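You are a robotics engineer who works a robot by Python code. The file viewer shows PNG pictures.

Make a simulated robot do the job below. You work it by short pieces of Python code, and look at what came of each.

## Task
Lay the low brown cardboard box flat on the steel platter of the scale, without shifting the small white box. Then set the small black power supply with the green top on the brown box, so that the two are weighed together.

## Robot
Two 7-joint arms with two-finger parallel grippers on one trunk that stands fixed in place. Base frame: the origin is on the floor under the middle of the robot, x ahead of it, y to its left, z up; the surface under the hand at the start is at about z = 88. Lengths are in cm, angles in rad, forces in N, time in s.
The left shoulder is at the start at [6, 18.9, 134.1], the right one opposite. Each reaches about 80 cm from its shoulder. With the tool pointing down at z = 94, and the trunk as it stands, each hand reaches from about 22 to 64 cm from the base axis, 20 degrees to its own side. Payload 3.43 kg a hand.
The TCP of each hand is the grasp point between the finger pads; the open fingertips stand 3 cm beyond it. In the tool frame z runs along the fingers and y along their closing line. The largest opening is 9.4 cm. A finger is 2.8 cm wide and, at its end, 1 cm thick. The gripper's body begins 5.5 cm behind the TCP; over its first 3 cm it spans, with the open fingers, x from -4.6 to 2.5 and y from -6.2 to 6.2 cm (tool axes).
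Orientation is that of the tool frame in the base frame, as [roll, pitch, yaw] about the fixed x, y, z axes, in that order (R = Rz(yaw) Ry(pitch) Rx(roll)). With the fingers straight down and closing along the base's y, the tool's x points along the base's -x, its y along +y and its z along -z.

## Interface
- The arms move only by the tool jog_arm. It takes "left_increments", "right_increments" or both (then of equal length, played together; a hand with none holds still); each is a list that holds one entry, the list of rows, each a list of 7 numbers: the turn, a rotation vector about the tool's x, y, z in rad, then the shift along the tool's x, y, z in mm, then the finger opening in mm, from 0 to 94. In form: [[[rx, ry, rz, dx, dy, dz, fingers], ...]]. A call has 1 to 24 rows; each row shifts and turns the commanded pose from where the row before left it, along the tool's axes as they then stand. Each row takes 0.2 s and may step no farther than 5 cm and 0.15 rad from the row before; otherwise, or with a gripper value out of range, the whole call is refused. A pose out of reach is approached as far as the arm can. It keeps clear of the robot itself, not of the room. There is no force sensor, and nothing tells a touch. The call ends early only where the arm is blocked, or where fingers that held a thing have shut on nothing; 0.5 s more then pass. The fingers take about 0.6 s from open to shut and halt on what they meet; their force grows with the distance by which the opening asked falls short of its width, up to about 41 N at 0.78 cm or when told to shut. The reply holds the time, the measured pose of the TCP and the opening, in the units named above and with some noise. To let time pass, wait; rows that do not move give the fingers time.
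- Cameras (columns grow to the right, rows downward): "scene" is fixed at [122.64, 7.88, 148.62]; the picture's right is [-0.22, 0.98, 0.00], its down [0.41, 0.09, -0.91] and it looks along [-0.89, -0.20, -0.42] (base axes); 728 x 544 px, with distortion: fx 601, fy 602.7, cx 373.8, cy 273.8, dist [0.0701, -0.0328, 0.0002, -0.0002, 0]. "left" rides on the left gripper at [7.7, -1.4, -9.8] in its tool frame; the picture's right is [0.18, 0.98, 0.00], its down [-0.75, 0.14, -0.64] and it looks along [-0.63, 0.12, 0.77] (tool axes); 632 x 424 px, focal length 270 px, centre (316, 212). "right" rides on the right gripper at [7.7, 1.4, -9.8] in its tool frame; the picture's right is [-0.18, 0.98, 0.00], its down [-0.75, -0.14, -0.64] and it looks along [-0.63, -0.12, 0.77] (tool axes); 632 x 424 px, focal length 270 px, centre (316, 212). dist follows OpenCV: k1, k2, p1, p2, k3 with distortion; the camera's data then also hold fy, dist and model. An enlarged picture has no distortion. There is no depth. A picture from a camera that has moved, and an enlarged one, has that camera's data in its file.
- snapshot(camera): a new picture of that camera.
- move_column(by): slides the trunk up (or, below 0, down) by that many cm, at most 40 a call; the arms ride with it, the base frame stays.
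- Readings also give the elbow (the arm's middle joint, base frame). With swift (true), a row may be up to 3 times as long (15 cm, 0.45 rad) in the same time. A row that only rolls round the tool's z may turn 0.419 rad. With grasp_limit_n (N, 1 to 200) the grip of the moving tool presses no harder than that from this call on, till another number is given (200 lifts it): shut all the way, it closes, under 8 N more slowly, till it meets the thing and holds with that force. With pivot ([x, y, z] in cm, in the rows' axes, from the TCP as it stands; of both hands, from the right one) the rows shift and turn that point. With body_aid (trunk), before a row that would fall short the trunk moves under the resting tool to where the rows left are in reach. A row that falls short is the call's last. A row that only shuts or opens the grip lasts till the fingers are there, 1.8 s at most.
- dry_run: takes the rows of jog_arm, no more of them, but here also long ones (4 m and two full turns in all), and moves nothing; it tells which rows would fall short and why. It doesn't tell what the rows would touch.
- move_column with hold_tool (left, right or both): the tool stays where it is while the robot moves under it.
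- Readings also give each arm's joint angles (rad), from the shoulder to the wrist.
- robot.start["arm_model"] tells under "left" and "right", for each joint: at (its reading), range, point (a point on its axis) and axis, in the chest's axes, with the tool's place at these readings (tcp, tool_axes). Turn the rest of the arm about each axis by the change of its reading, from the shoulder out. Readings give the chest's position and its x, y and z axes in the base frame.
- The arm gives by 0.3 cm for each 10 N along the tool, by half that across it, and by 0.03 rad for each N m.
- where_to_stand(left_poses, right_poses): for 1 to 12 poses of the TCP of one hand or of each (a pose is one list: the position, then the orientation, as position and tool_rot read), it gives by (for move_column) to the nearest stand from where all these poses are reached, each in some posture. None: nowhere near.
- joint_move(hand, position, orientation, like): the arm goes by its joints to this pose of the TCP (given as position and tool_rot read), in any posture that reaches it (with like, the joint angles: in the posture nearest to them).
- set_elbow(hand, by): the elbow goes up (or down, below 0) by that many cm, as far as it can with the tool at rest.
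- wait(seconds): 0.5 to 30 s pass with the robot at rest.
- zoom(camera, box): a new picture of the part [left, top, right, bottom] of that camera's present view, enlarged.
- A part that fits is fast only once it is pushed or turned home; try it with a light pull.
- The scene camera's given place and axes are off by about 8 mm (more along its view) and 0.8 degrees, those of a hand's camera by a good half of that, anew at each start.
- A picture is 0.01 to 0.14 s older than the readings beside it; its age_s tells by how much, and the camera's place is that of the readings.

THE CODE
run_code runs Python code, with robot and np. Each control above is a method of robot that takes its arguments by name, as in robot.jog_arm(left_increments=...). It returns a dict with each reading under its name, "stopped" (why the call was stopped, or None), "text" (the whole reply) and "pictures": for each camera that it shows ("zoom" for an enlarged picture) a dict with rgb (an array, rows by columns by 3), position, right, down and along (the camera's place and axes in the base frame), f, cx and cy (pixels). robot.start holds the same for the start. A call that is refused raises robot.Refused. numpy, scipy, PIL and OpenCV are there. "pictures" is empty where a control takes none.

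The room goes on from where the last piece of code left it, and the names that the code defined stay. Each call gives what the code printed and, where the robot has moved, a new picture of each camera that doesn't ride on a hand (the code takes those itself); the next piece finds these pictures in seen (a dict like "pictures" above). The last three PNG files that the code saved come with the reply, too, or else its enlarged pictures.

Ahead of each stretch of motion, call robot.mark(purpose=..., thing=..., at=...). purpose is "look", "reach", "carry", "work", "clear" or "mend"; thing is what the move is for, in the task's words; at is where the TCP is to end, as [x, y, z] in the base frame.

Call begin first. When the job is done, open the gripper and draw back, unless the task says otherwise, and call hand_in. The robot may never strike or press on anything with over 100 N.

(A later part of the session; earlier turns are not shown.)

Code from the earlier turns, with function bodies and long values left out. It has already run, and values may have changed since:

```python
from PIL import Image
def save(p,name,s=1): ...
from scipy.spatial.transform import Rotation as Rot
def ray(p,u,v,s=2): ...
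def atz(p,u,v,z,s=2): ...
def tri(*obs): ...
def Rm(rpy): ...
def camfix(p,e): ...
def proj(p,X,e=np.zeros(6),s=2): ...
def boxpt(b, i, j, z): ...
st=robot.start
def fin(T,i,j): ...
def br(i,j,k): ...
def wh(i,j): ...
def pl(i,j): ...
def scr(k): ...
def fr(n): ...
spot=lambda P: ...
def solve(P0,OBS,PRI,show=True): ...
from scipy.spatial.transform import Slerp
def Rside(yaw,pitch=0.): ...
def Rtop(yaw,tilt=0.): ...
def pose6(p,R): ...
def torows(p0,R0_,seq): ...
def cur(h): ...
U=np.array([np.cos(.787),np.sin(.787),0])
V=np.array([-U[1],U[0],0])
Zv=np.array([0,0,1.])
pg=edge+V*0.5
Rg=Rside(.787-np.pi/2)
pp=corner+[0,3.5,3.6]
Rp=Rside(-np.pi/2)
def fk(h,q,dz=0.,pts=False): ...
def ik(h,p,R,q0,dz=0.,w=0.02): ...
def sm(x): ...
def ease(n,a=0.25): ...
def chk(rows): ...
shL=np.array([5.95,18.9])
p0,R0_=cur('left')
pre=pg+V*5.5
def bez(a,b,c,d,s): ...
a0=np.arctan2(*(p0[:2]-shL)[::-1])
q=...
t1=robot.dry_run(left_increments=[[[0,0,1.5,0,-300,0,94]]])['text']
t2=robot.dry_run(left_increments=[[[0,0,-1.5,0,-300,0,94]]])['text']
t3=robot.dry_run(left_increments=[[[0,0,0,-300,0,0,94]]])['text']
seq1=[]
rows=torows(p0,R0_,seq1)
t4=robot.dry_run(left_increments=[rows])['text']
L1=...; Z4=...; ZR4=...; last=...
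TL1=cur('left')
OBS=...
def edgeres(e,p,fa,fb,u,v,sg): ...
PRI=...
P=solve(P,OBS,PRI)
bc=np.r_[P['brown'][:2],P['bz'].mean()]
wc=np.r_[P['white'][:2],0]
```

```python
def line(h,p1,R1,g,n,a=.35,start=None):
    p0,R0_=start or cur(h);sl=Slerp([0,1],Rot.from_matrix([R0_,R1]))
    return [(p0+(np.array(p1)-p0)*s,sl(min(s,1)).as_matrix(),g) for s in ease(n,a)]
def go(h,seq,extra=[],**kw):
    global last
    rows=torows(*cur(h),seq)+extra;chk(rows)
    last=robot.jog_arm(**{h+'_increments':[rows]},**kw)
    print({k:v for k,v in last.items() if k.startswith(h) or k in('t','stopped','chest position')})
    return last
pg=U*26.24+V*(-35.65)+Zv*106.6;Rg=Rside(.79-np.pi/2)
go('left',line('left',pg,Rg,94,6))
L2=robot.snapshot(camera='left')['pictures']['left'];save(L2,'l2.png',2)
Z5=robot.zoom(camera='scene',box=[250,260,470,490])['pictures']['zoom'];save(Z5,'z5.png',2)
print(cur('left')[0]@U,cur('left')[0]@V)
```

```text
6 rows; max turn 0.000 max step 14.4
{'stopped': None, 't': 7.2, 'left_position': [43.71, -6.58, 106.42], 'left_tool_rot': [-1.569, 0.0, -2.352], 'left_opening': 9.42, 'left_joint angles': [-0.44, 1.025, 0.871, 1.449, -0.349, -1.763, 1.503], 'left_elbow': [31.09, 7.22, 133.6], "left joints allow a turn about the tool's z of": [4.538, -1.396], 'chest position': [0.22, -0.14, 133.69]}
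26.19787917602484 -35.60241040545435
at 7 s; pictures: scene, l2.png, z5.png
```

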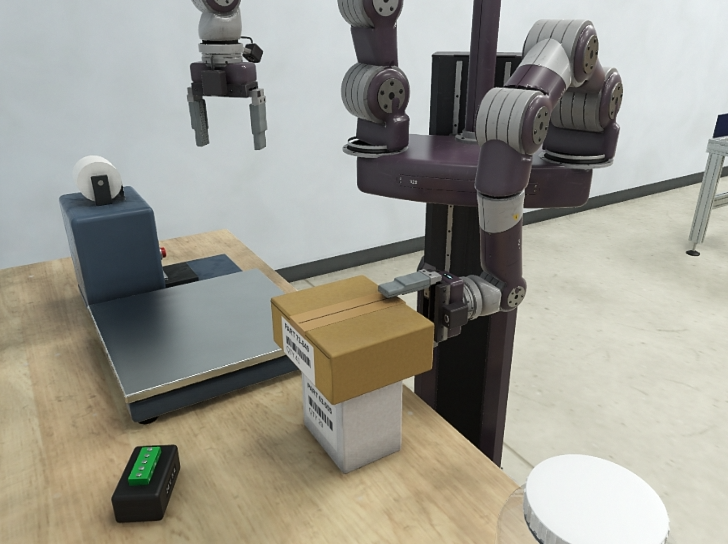

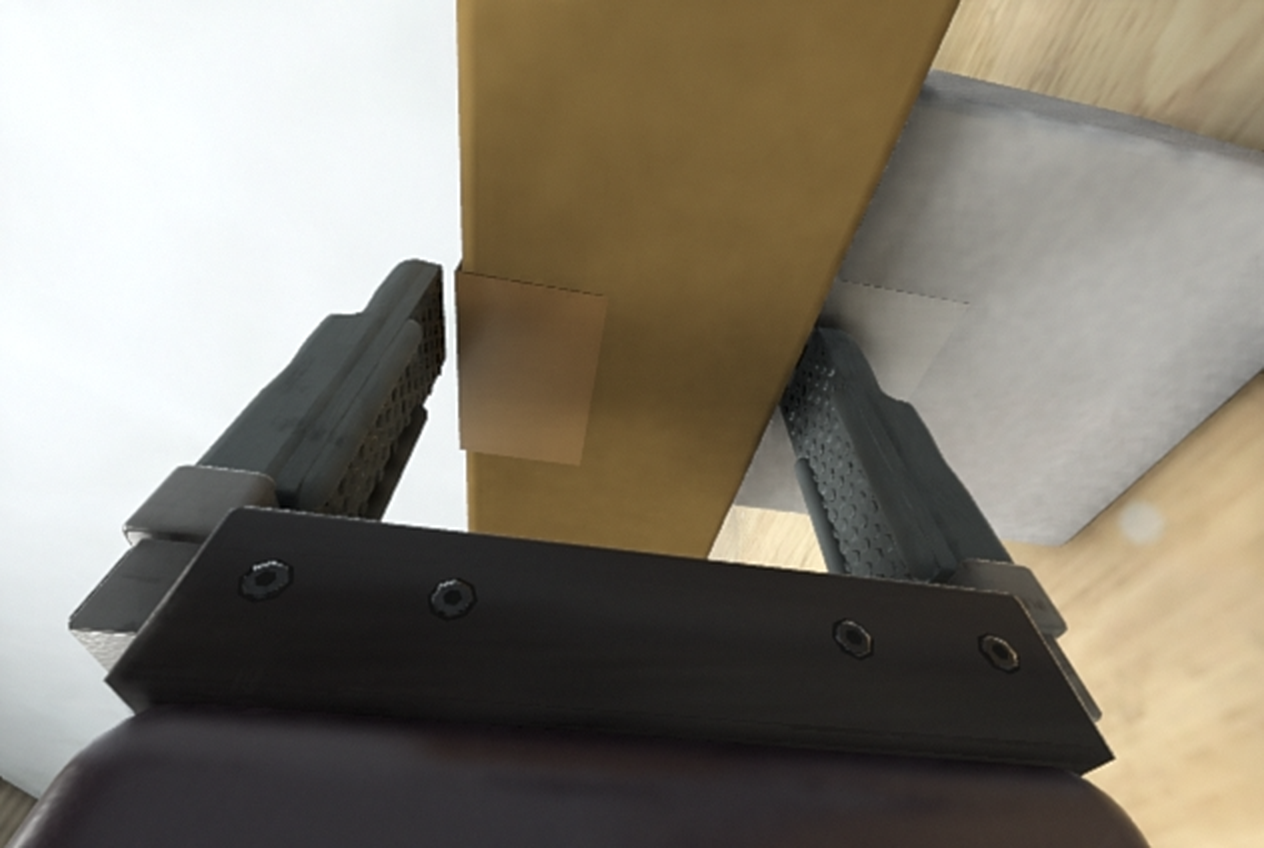

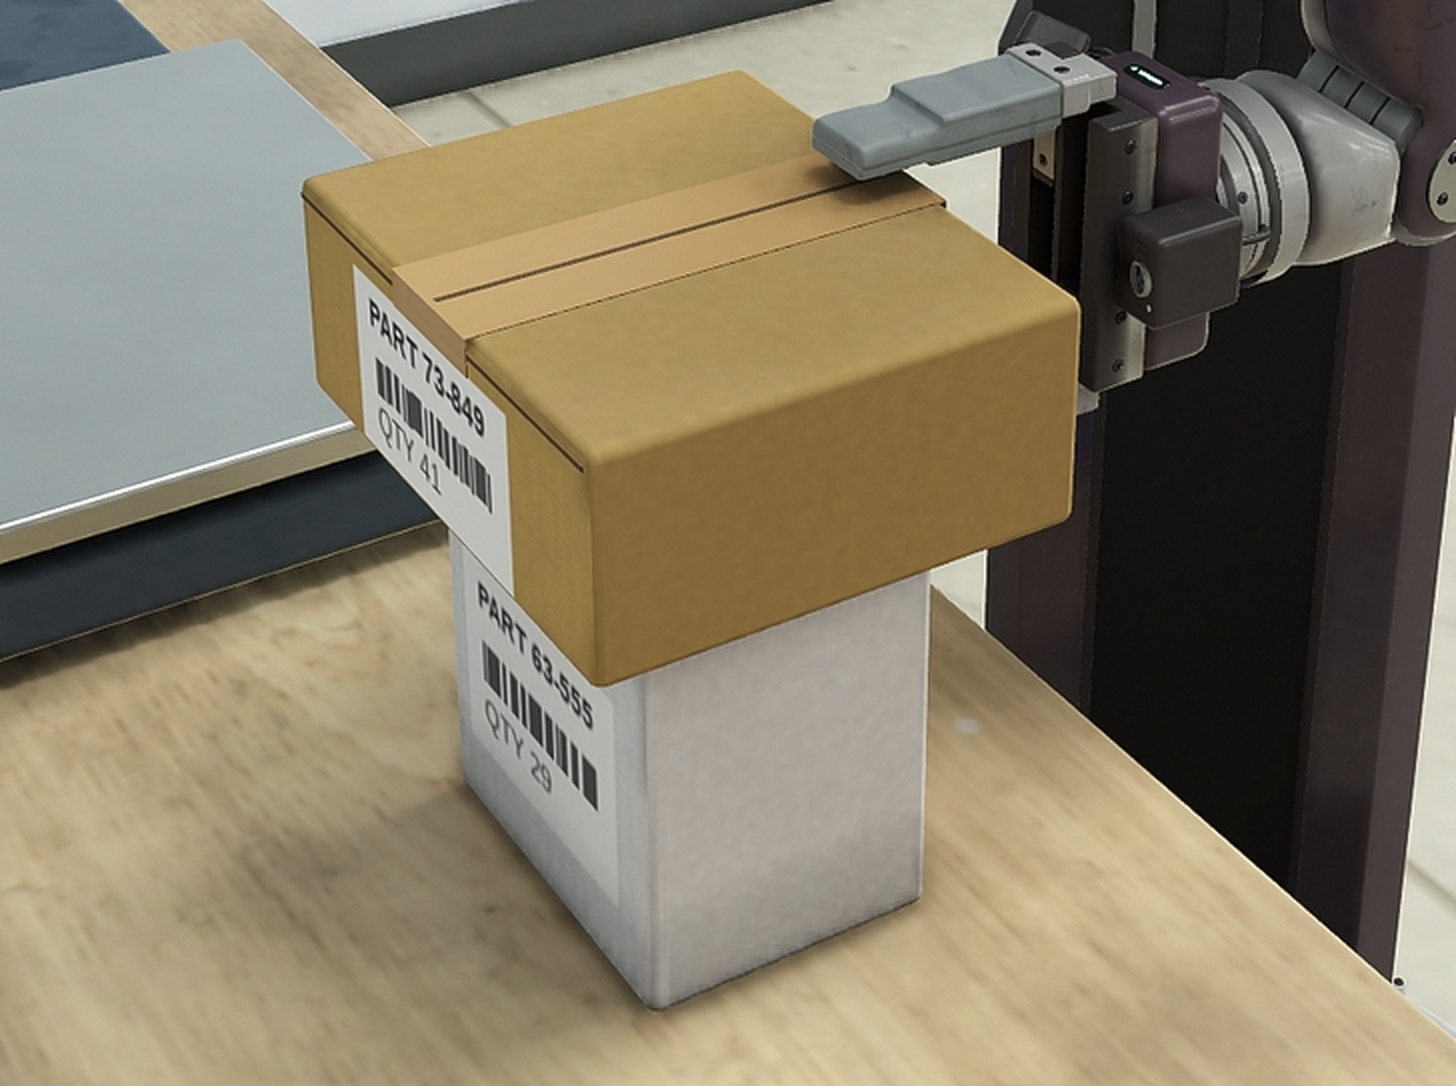

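```python
go('left',[],extra=[[0,0,0,0,-1.3,0,82],[0,0,0,0,0,0,74],[0,0,0,0,0,0,0]])
TG=cur('left')
L3=robot.snapshot(camera='left')['pictures']['left']
if 6.6<last['left_opening']<7.7:
    corner=boxpt(P['plat'],1,1,P['pz'][0]);pp=corner+[0,3.5,3.65]
    robot.mark(purpose='carry',thing='low brown cardboard box',at=[float(a) for a in pp])
    go('left',line('left',TG[0]+[0,0,3.5],TG[1],0,5))
L4=robot.snapshot(camera='left')['pictures']['left'];save(L4,'l4.png',2);save(L3,'l3.png',2)
Z6=robot.zoom(camera='scene',box=[250,245,470,480])['pictures']['zoom'];save(Z6,'z6.png',2)
```

```text
3 rows; max turn 0.000 max step 1.3
{'stopped': None, 't': 8.5, 'left_position': [43.75, -6.62, 106.69], 'left_tool_rot': [-1.58, 0.001, -2.353], 'left_opening': 7.26, 'left_joint angles': [-0.443, 1.012, 0.871, 1.461, -0.344, -1.754, 1.503], 'left_elbow': [31.06, 6.94, 133.98], "left joints allow a turn about the tool's z of": [4.538, -1.396], 'chest position': [0.24, -0.13, 133.69]}
5 rows; max turn 0.000 max step 10.7
{'stopped': None, 't': 10.2, 'left_position': [43.84, -6.67, 110.12], 'left_tool_rot': [-1.573, -0.001, -2.352], 'left_opening': 7.26, 'left_joint angles': [-0.445, 0.881, 0.883, 1.567, -0.342, -1.751, 1.506], 'left_elbow': [30.64, 7.38, 137.34], "left joints allow a turn about the tool's z of": [4.538, -1.396], 'chest position': [0.25, -0.15, 133.69]}
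at 10 s; pictures: scene, l4.png, l3.png, z6.png
```

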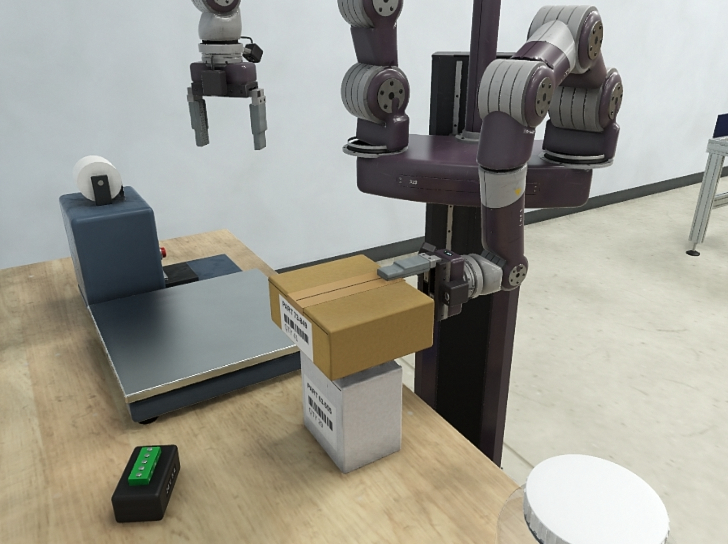

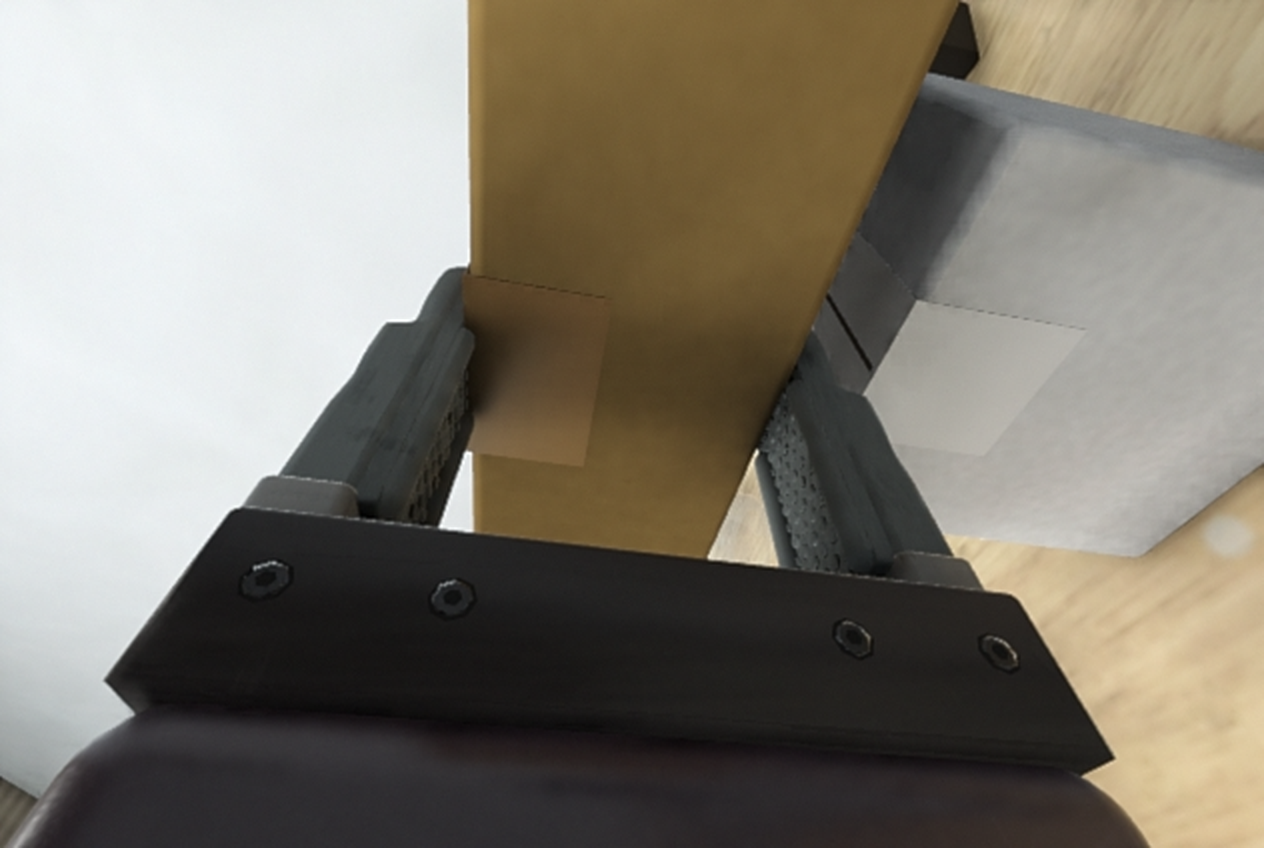

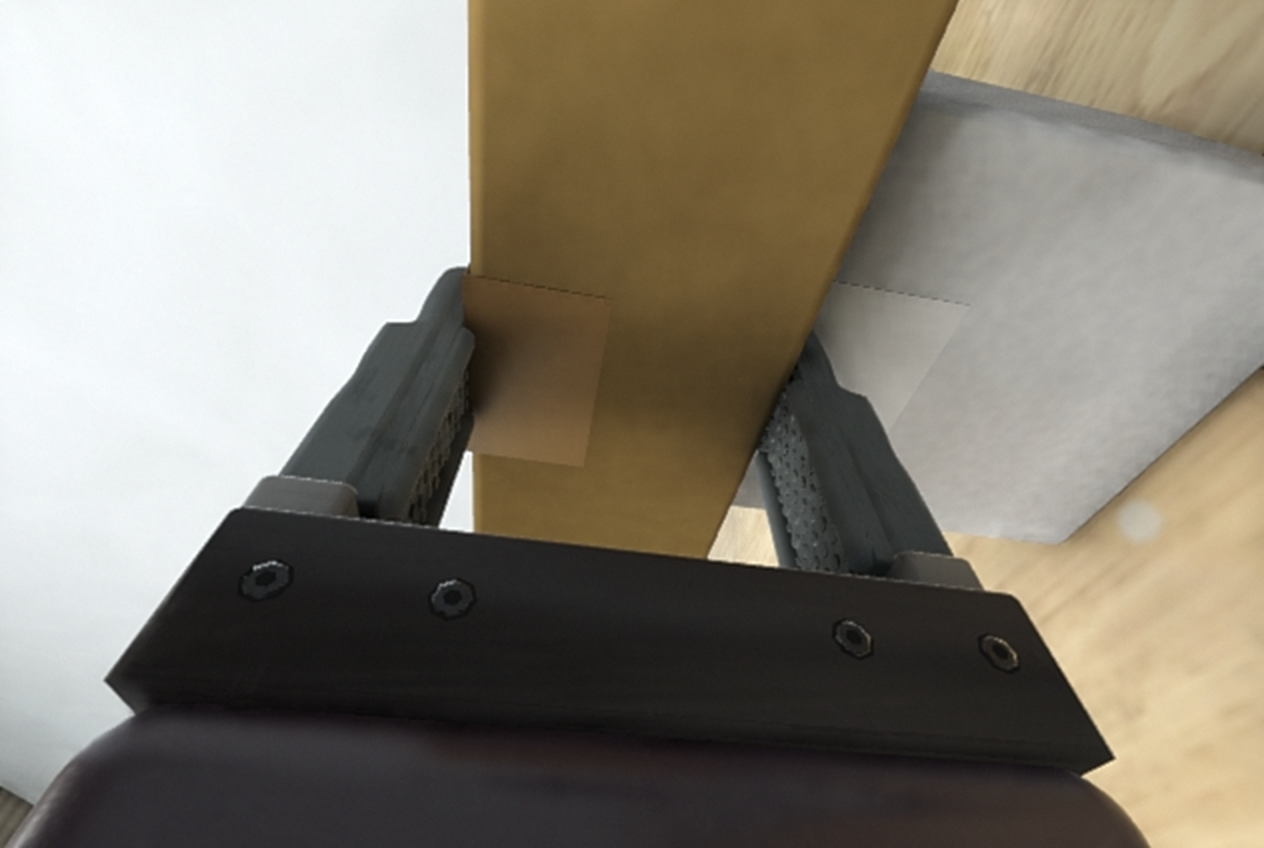

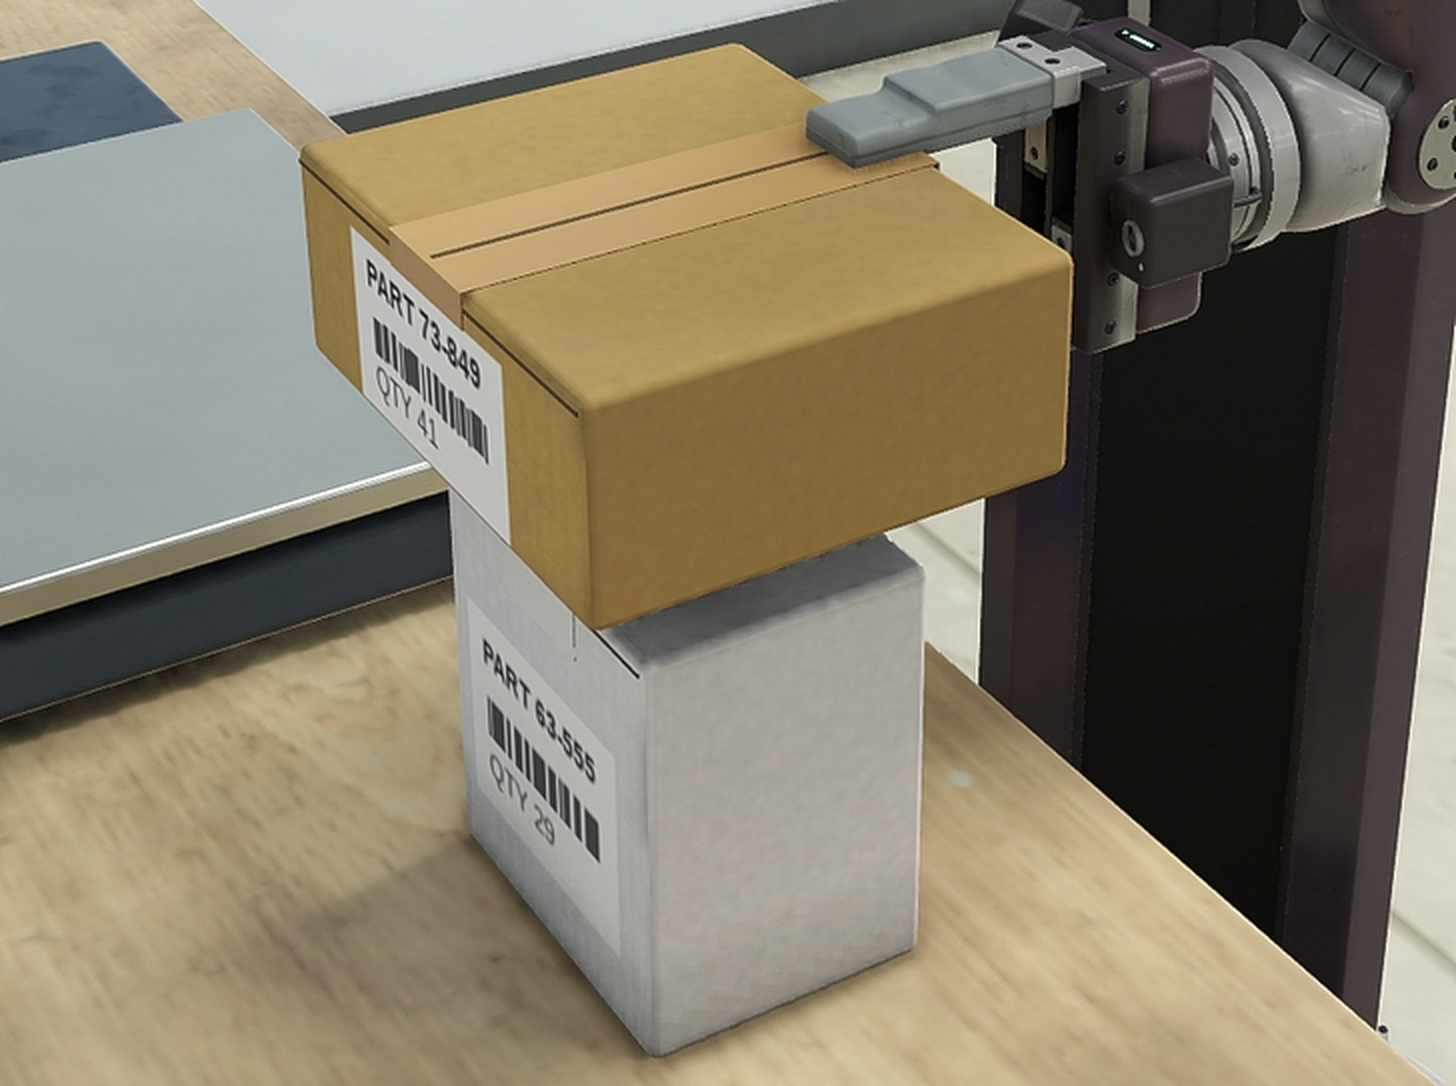

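```python
print(corner)
pp=corner+[0,3.7,3.66];Rp=Rside(-np.pi/2)
p0,R0_=cur('left');hov=pp+[0,0,2.6]
sl=Slerp([0,1],Rot.from_matrix([R0_,Rp]))
n=18;seq=[]
for i in range(1,n+1):
    t=i/n;sh=sm(t/.72);sv=sm((t-.55)/.45)
    p=np.r_[p0[:2]+(hov-p0)[:2]*sh,p0[2]+(hov-p0)[2]*sv]
    seq.append((p,sl(sh).as_matrix(),0))
for p,R,g in seq:
    cs=[p+R@np.array([x,3.65,z]) for x in(-9.45,9.45) for z in(.4,16.3)]
    print(p,'gap u to white %.1f'%(wc@U-6.5-max(c@U for c in cs)),'bottom over white top %.1f'%(cs[0][2]-102.9))
t=robot.dry_run(left_increments=[torows(p0,R0_,seq)])['text'];print(t)
if 'every row' in t:
    go('left',seq)
    L5=robot.snapshot(camera='left')['pictures']['left'];save(L5,'l5.png',2)
    R5=robot.snapshot(camera='right')['pictures']['right'];save(R5,'r5.png',2)
    Z7=robot.zoom(camera='scene',box=[200,240,440,420])['pictures']['zoom'];save(Z7,'z7.png',2)
```

```text
[ 32.09 -21.11  94.99]
[ 43.64  -6.85 110.12] gap u to white -15.6 bottom over white top 3.6
[ 43.09  -7.36 110.12] gap u to white -14.8 bottom over white top 3.6
[ 42.24  -8.13 110.12] gap u to white -13.6 bottom over white top 3.6
[ 41.17  -9.11 110.12] gap u to white -12.0 bottom over white top 3.6
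[ 39.94 -10.23 110.12] gap u to white -10.1 bottom over white top 3.6
[ 38.62 -11.45 110.12] gap u to white -8.1 bottom over white top 3.6
[ 37.26 -12.69 110.12] gap u to white -5.9 bottom over white top 3.6
[ 35.94 -13.9  110.12] gap u to white -3.6 bottom over white top 3.6
[ 34.71 -15.02 110.12] gap u to white -1.5 bottom over white top 3.6
[ 33.65 -15.99 110.12] gap u to white 0.3 bottom over white top 3.6
[ 32.82 -16.75 109.67] gap u to white 1.8 bottom over white top 3.1
[ 32.28 -17.25 108.64] gap u to white 2.8 bottom over white top 2.1
[ 32.09 -17.41 107.22] gap u to white 3.1 bottom over white top 0.7
[ 32.09 -17.41 105.6 ] gap u to white 3.1 bottom over white top -0.9
[ 32.09 -17.41 104.  ] gap u to white 3.1 bottom over white top -2.6
[ 32.09 -17.41 102.6 ] gap u to white 3.1 bottom over white top -3.9
[ 32.09 -17.41 101.62] gap u to white 3.1 bottom over white top -4.9
[ 32.09 -17.41 101.25] gap u to white 3.1 bottom over white top -5.3
every row is in reach
18 rows; max turn 0.091 max step 18.4
{'stopped': None, 't': 14.0, 'left_position': [31.83, -17.44, 101.22], 'left_tool_rot': [-1.574, 0.005, 3.138], 'left_opening': 7.26, 'left_joint angles': [-0.545, 1.265, 0.747, 1.18, -1.03, -1.595, 1.518], 'left_elbow': [29.87, 4.33, 128.8], "left joints allow a turn about the tool's z of": [4.712, -1.571], 'chest position': [0.14, -0.18, 133.88]}
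at 14 s; pictures: scene, l5.png, r5.png, z7.png
```

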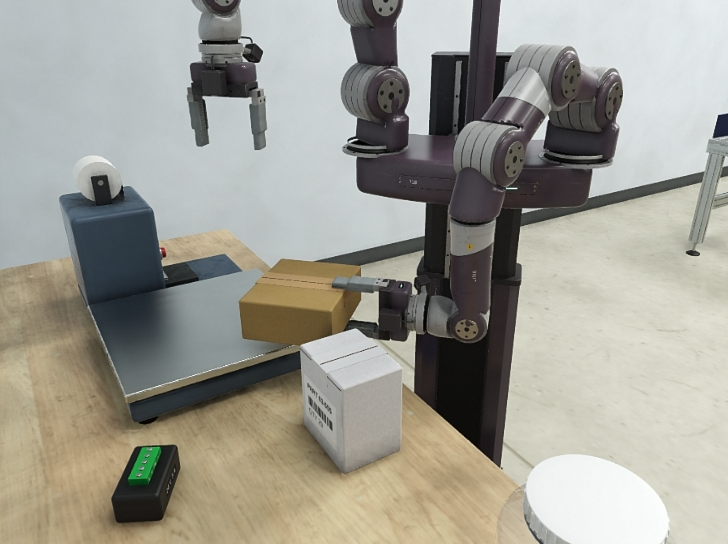

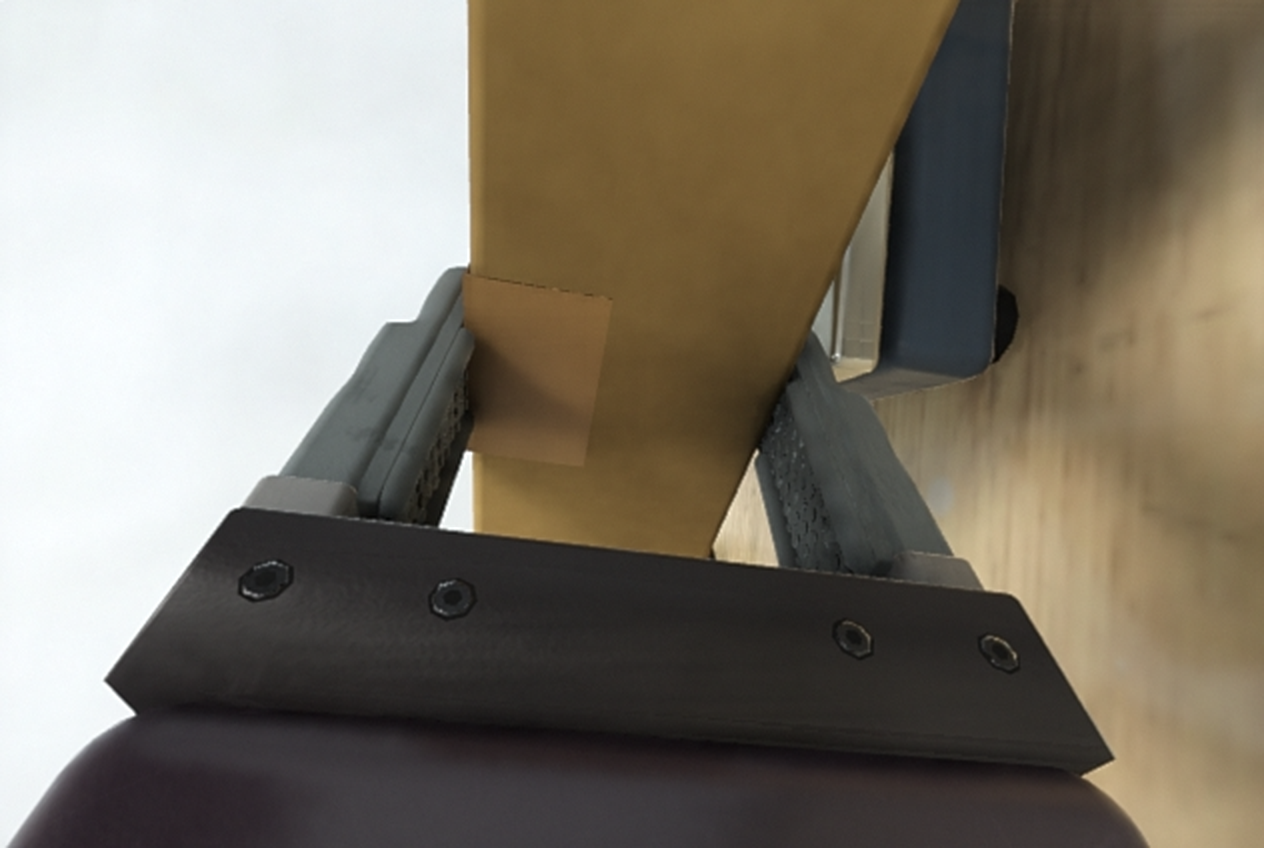

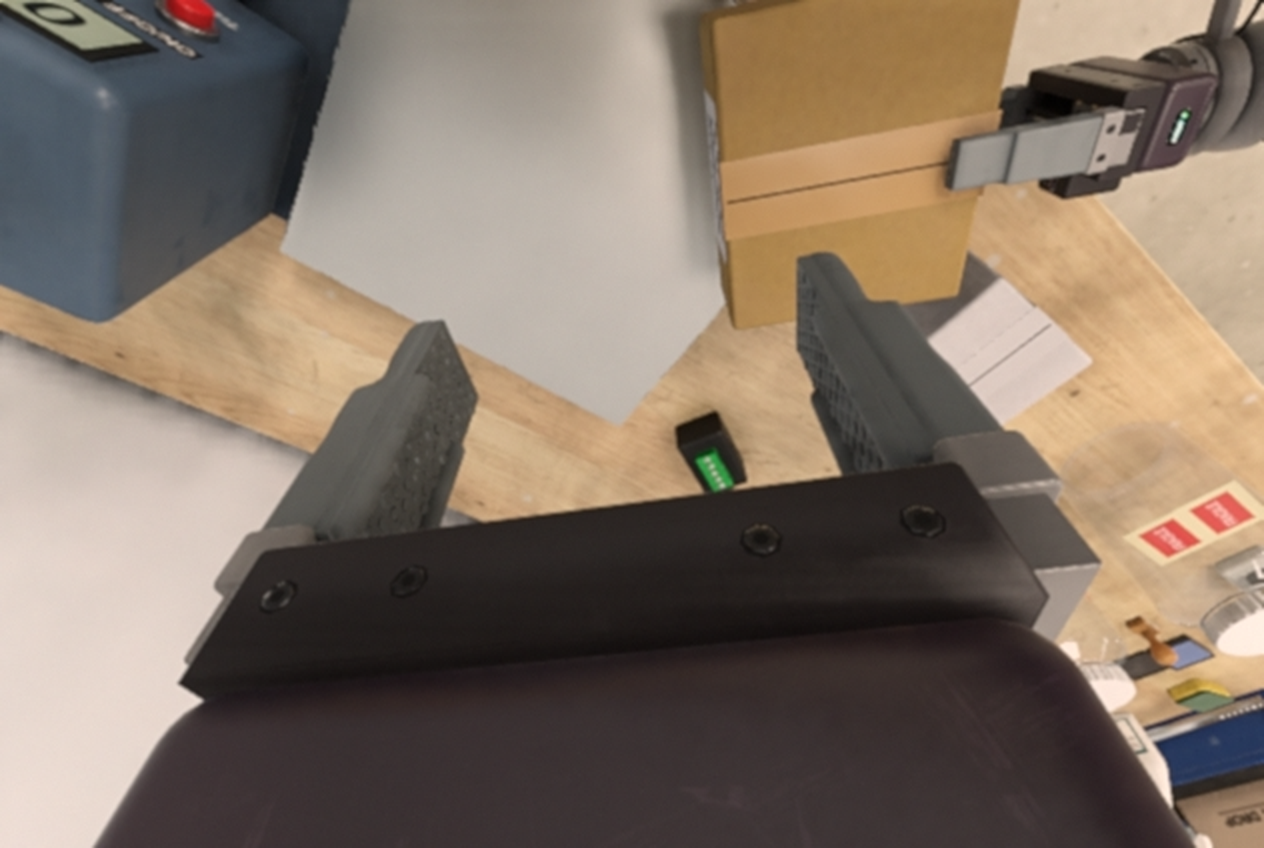

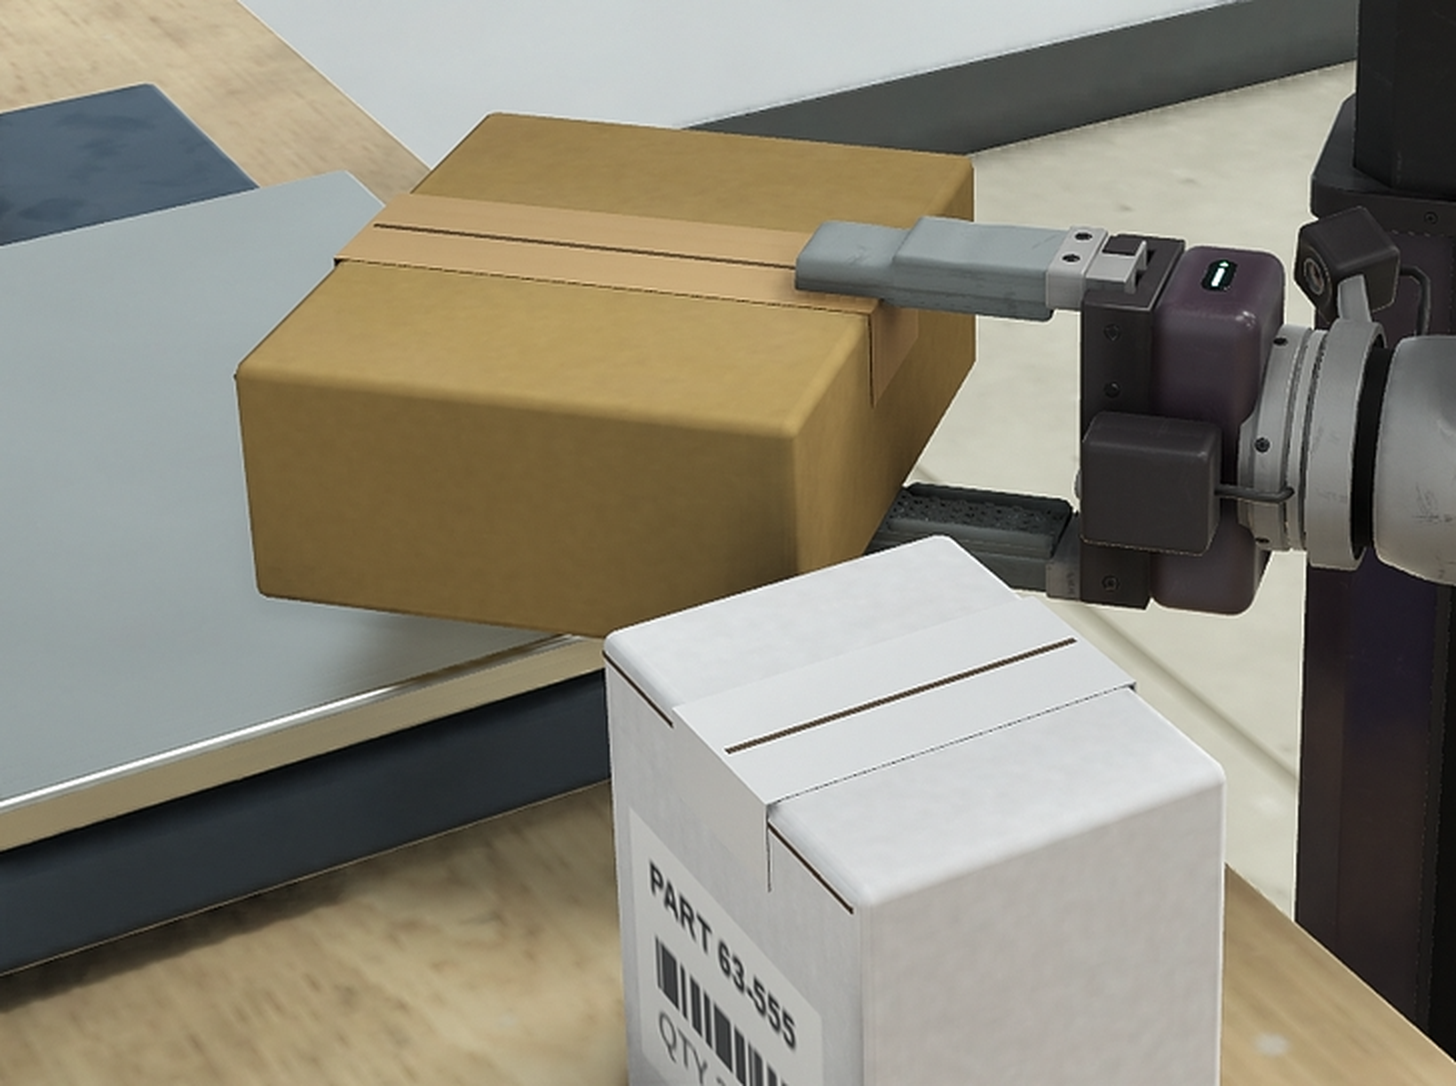

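```python
print(proj(L5,corner,P['el']))
OBS+=[('el',L5,pl(1,1),835,362,4)]
PRI+=[edgeres('el',L5,pl(1,1),pl(-1,1),838,285,4)]
P=solve(P,OBS,PRI,False);corner=boxpt(P['plat'],1,1,P['pz'][0]);print(corner,P['plat'])
def fixed(p,e):
    o,Rc=camfix(p,P[e]);d=dict(p);d.update(position=o,right=Rc[:,0],down=Rc[:,1],along=Rc[:,2]);return d
print(atz(fixed(L5,'el'),835,362,95.0))
p,R=cur('left')
for loc in [(-9.42,3.63,16.2),(-9.42,-3.63,16.2),(9.42,-3.63,16.2),(9.42,-3.63,.4),(9.42,3.63,.4)]:
    print(proj(Z7,p+R@np.array(loc),P['es']))
```

```text
[833.05 364.24]
[ 32.06 -21.13  94.99] [ 32.1  -45.69   0.79  34.8   34.67]
[ 31.97 -21.03  95.  ]
[256.72 602.4 ]
[233.38 368.94]
[492.78 110.73]
[975.78 157.83]
[977.41 369.64]
at 14 s; pictures: none, as the robot has not moved
```

```python
pp=np.array([32.0,-17.48,98.6])
go('left',line('left',pp,Rp,0,6))
L6=robot.snapshot(camera='left')['pictures']['left']
ZD0=robot.zoom(camera='right',box=[0,0,140,70])['pictures']['zoom']
if last['stopped'] is None and last['left_position'][2]<98.85:
    go('left',[],extra=[[0,0,0,0,0,0,76],[0,0,0,0,0,0,94]])
L7=robot.snapshot(camera='left')['pictures']['left'];save(L7,'l7.png',2)
R7=robot.snapshot(camera='right')['pictures']['right']
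Image.fromarray(np.hstack([ZD0['rgb'],R7['rgb']])).save('r7.png')
Z8=robot.zoom(camera='scene',box=[200,240,440,420])['pictures']['zoom'];save(Z8,'z8.png',2)
```

```text
6 rows; max turn 0.002 max step 6.7
{'stopped': None, 't': 15.5, 'left_position': [32.1, -17.42, 98.88], 'left_tool_rot': [-1.557, 0.001, 3.139], 'left_opening': 7.26, 'left_joint angles': [-0.545, 1.393, 0.7, 1.072, -1.031, -1.597, 1.55], 'left_elbow': [29.73, 4.64, 125.47], "left joints allow a turn about the tool's z of": [4.712, -1.396], 'chest position': [0.19, -0.01, 133.76]}
at 16 s; pictures: scene, l7.png, r7.png, z8.png
```

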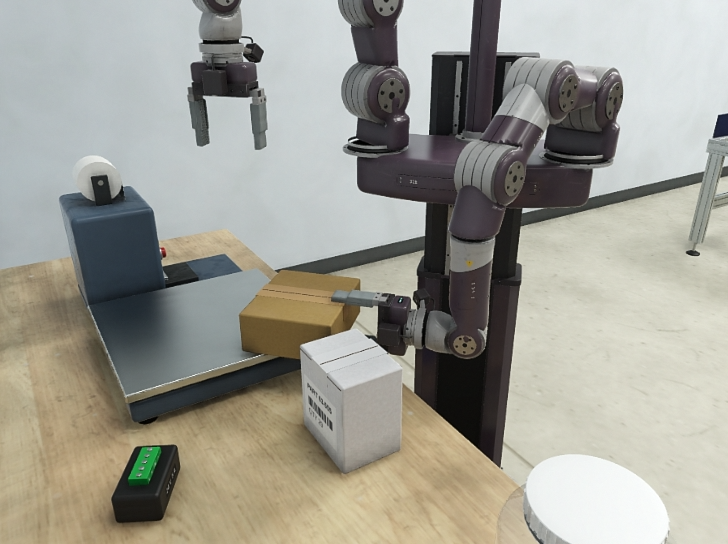

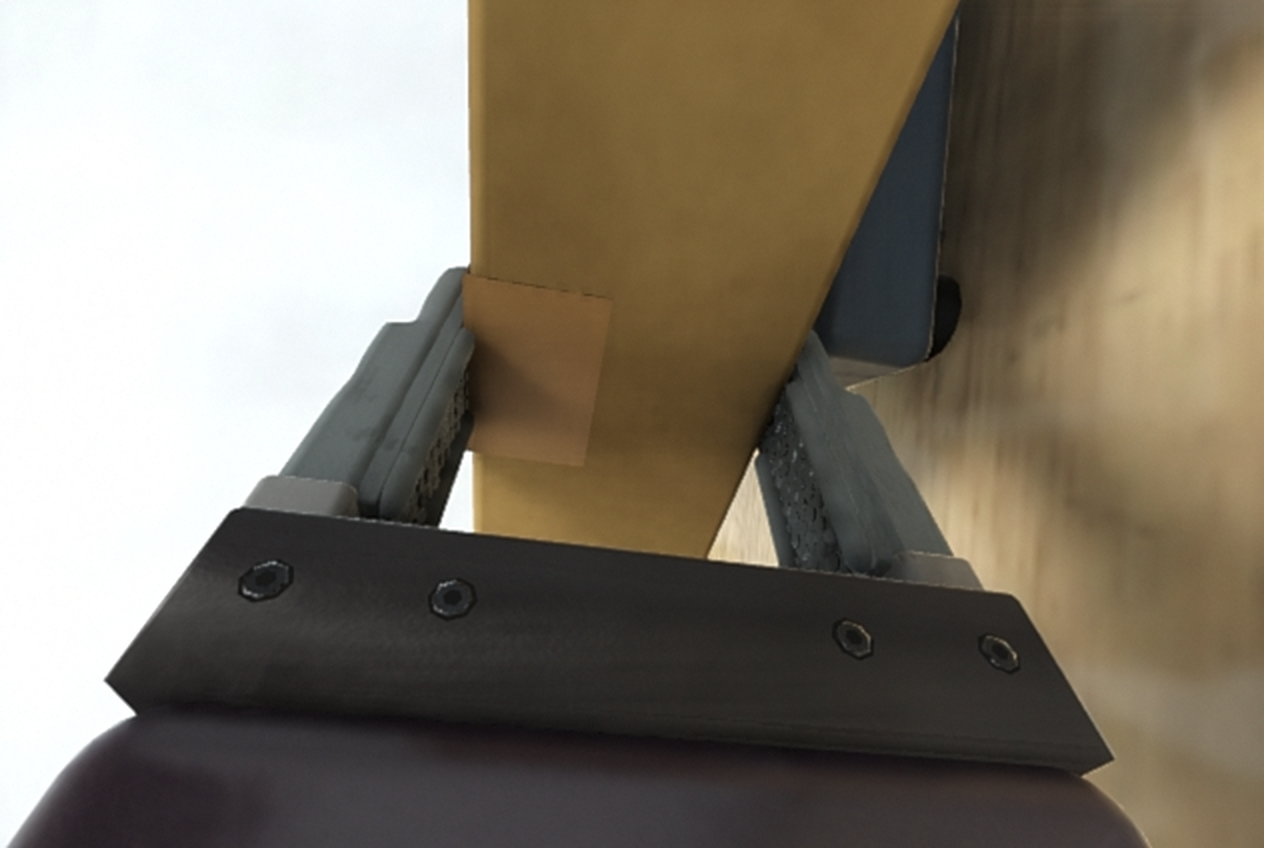

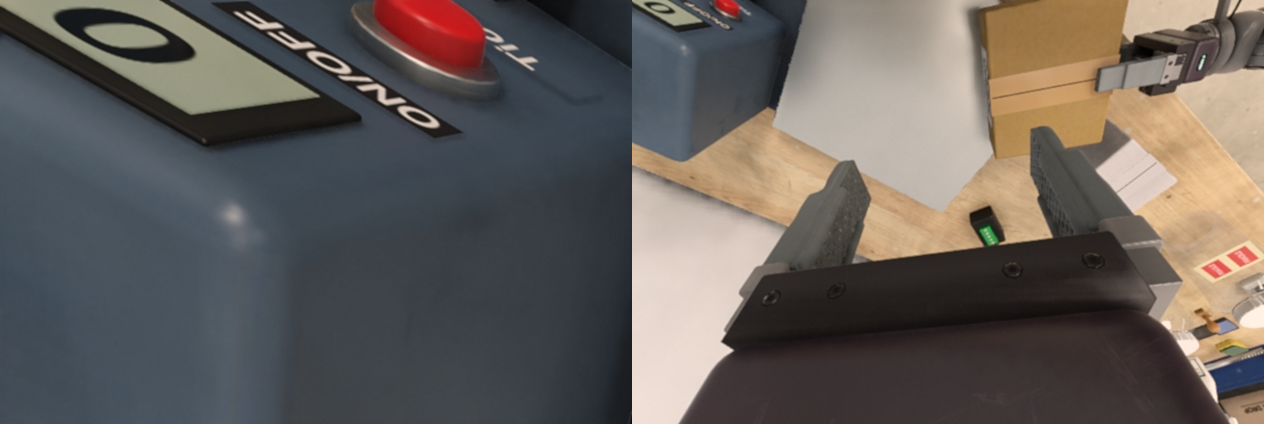

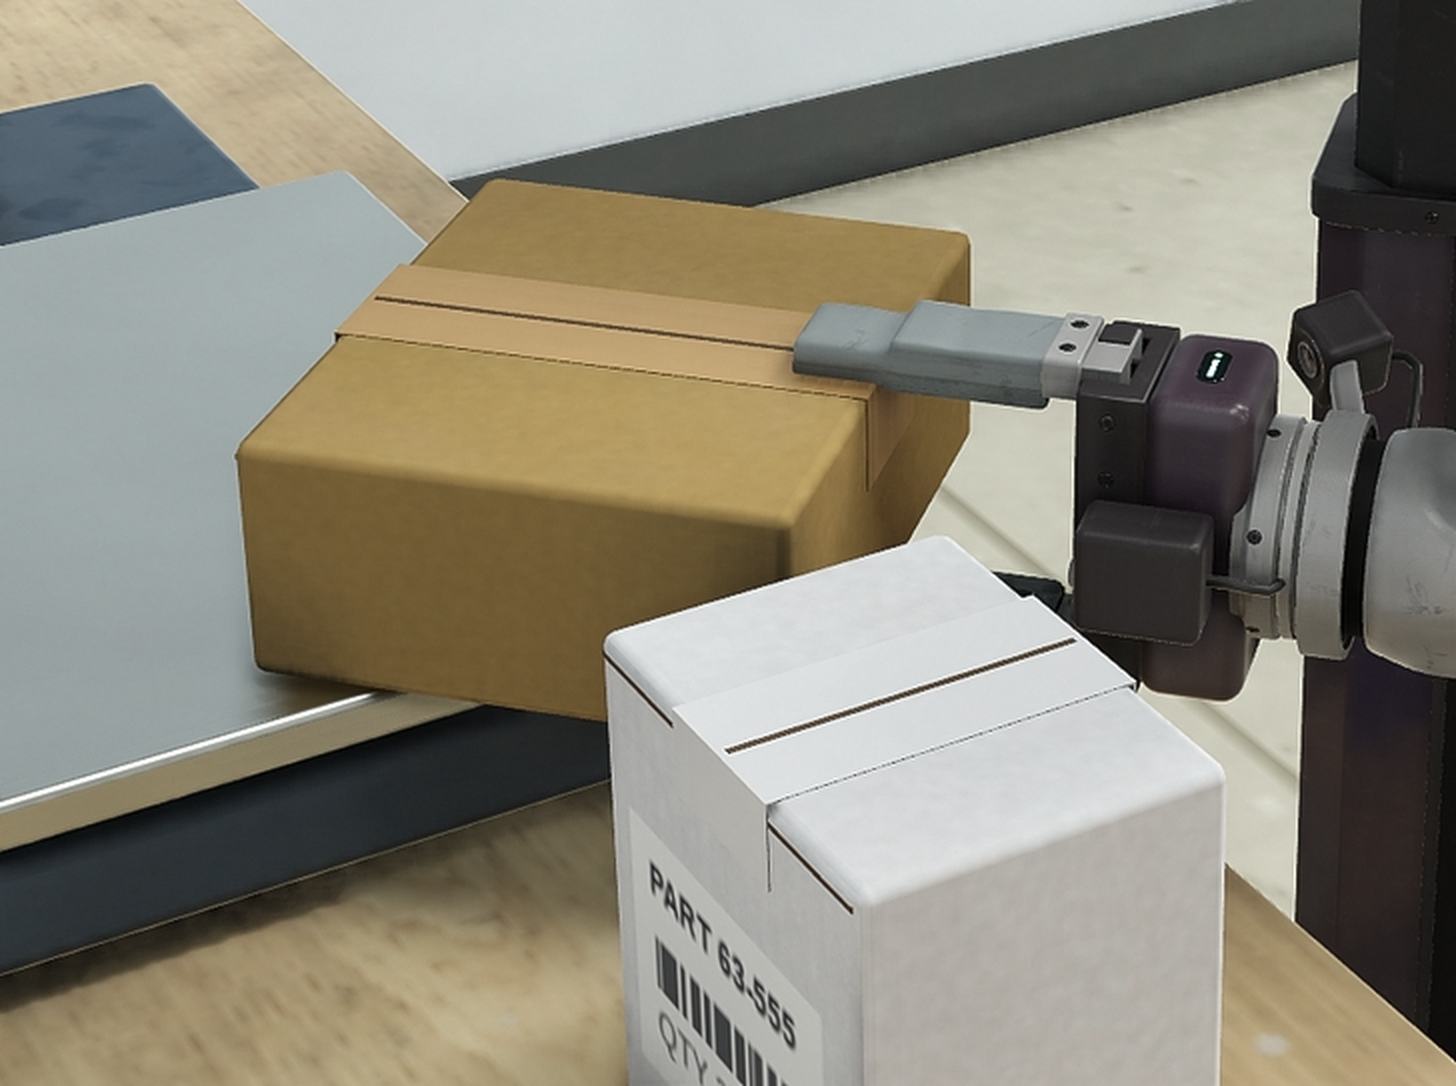

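```python
robot.mark(purpose='clear',thing='low brown cardboard box',at=[32.0,-13.5,98.7])
go('left',[],extra=[[0,0,0,0,0,0,76],[0,0,0,0,0,0,94]])
L7=robot.snapshot(camera='left')['pictures']['left'];save(L7,'l7.png',2)
Z8=robot.zoom(camera='scene',box=[200,240,440,420])['pictures']['zoom'];save(Z8,'z8.png',2)
p0,R0_=cur('left')
for yend in (-30,-32,-34):
  for pit in (0,.2):
    print(yend,pit,robot.dry_run(left_increments=[torows(p0,R0_,[(p0+[0,4,0],Rp,94),(p0+[0,4,4.5],Rside(-np.pi/2,pit),94),(np.array([32,yend,103]),Rside(-np.pi/2,pit),94)])])['text'])
```

```text
2 rows; max turn 0.000 max step 0.0
{'stopped': None, 't': 16.3, 'left_position': [32.04, -17.48, 98.68], 'left_tool_rot': [-1.572, -0.003, 3.142], 'left_opening': 9.35, 'left_joint angles': [-0.548, 1.386, 0.703, 1.08, -1.023, -1.588, 1.548], 'left_elbow': [29.25, 4.49, 125.95], "left joints allow a turn about the tool's z of": [4.712, -1.396], 'chest position': [0.15, -0.21, 133.72]}
-30 0 every row is in reach
-30 0.2 every row is in reach
-32 0 every row is in reach
-32 0.2 every row is in reach
-34 0 every row is in reach
-34 0.2 every row is in reach
at 16 s; pictures: scene, l7.png, z8.png
```

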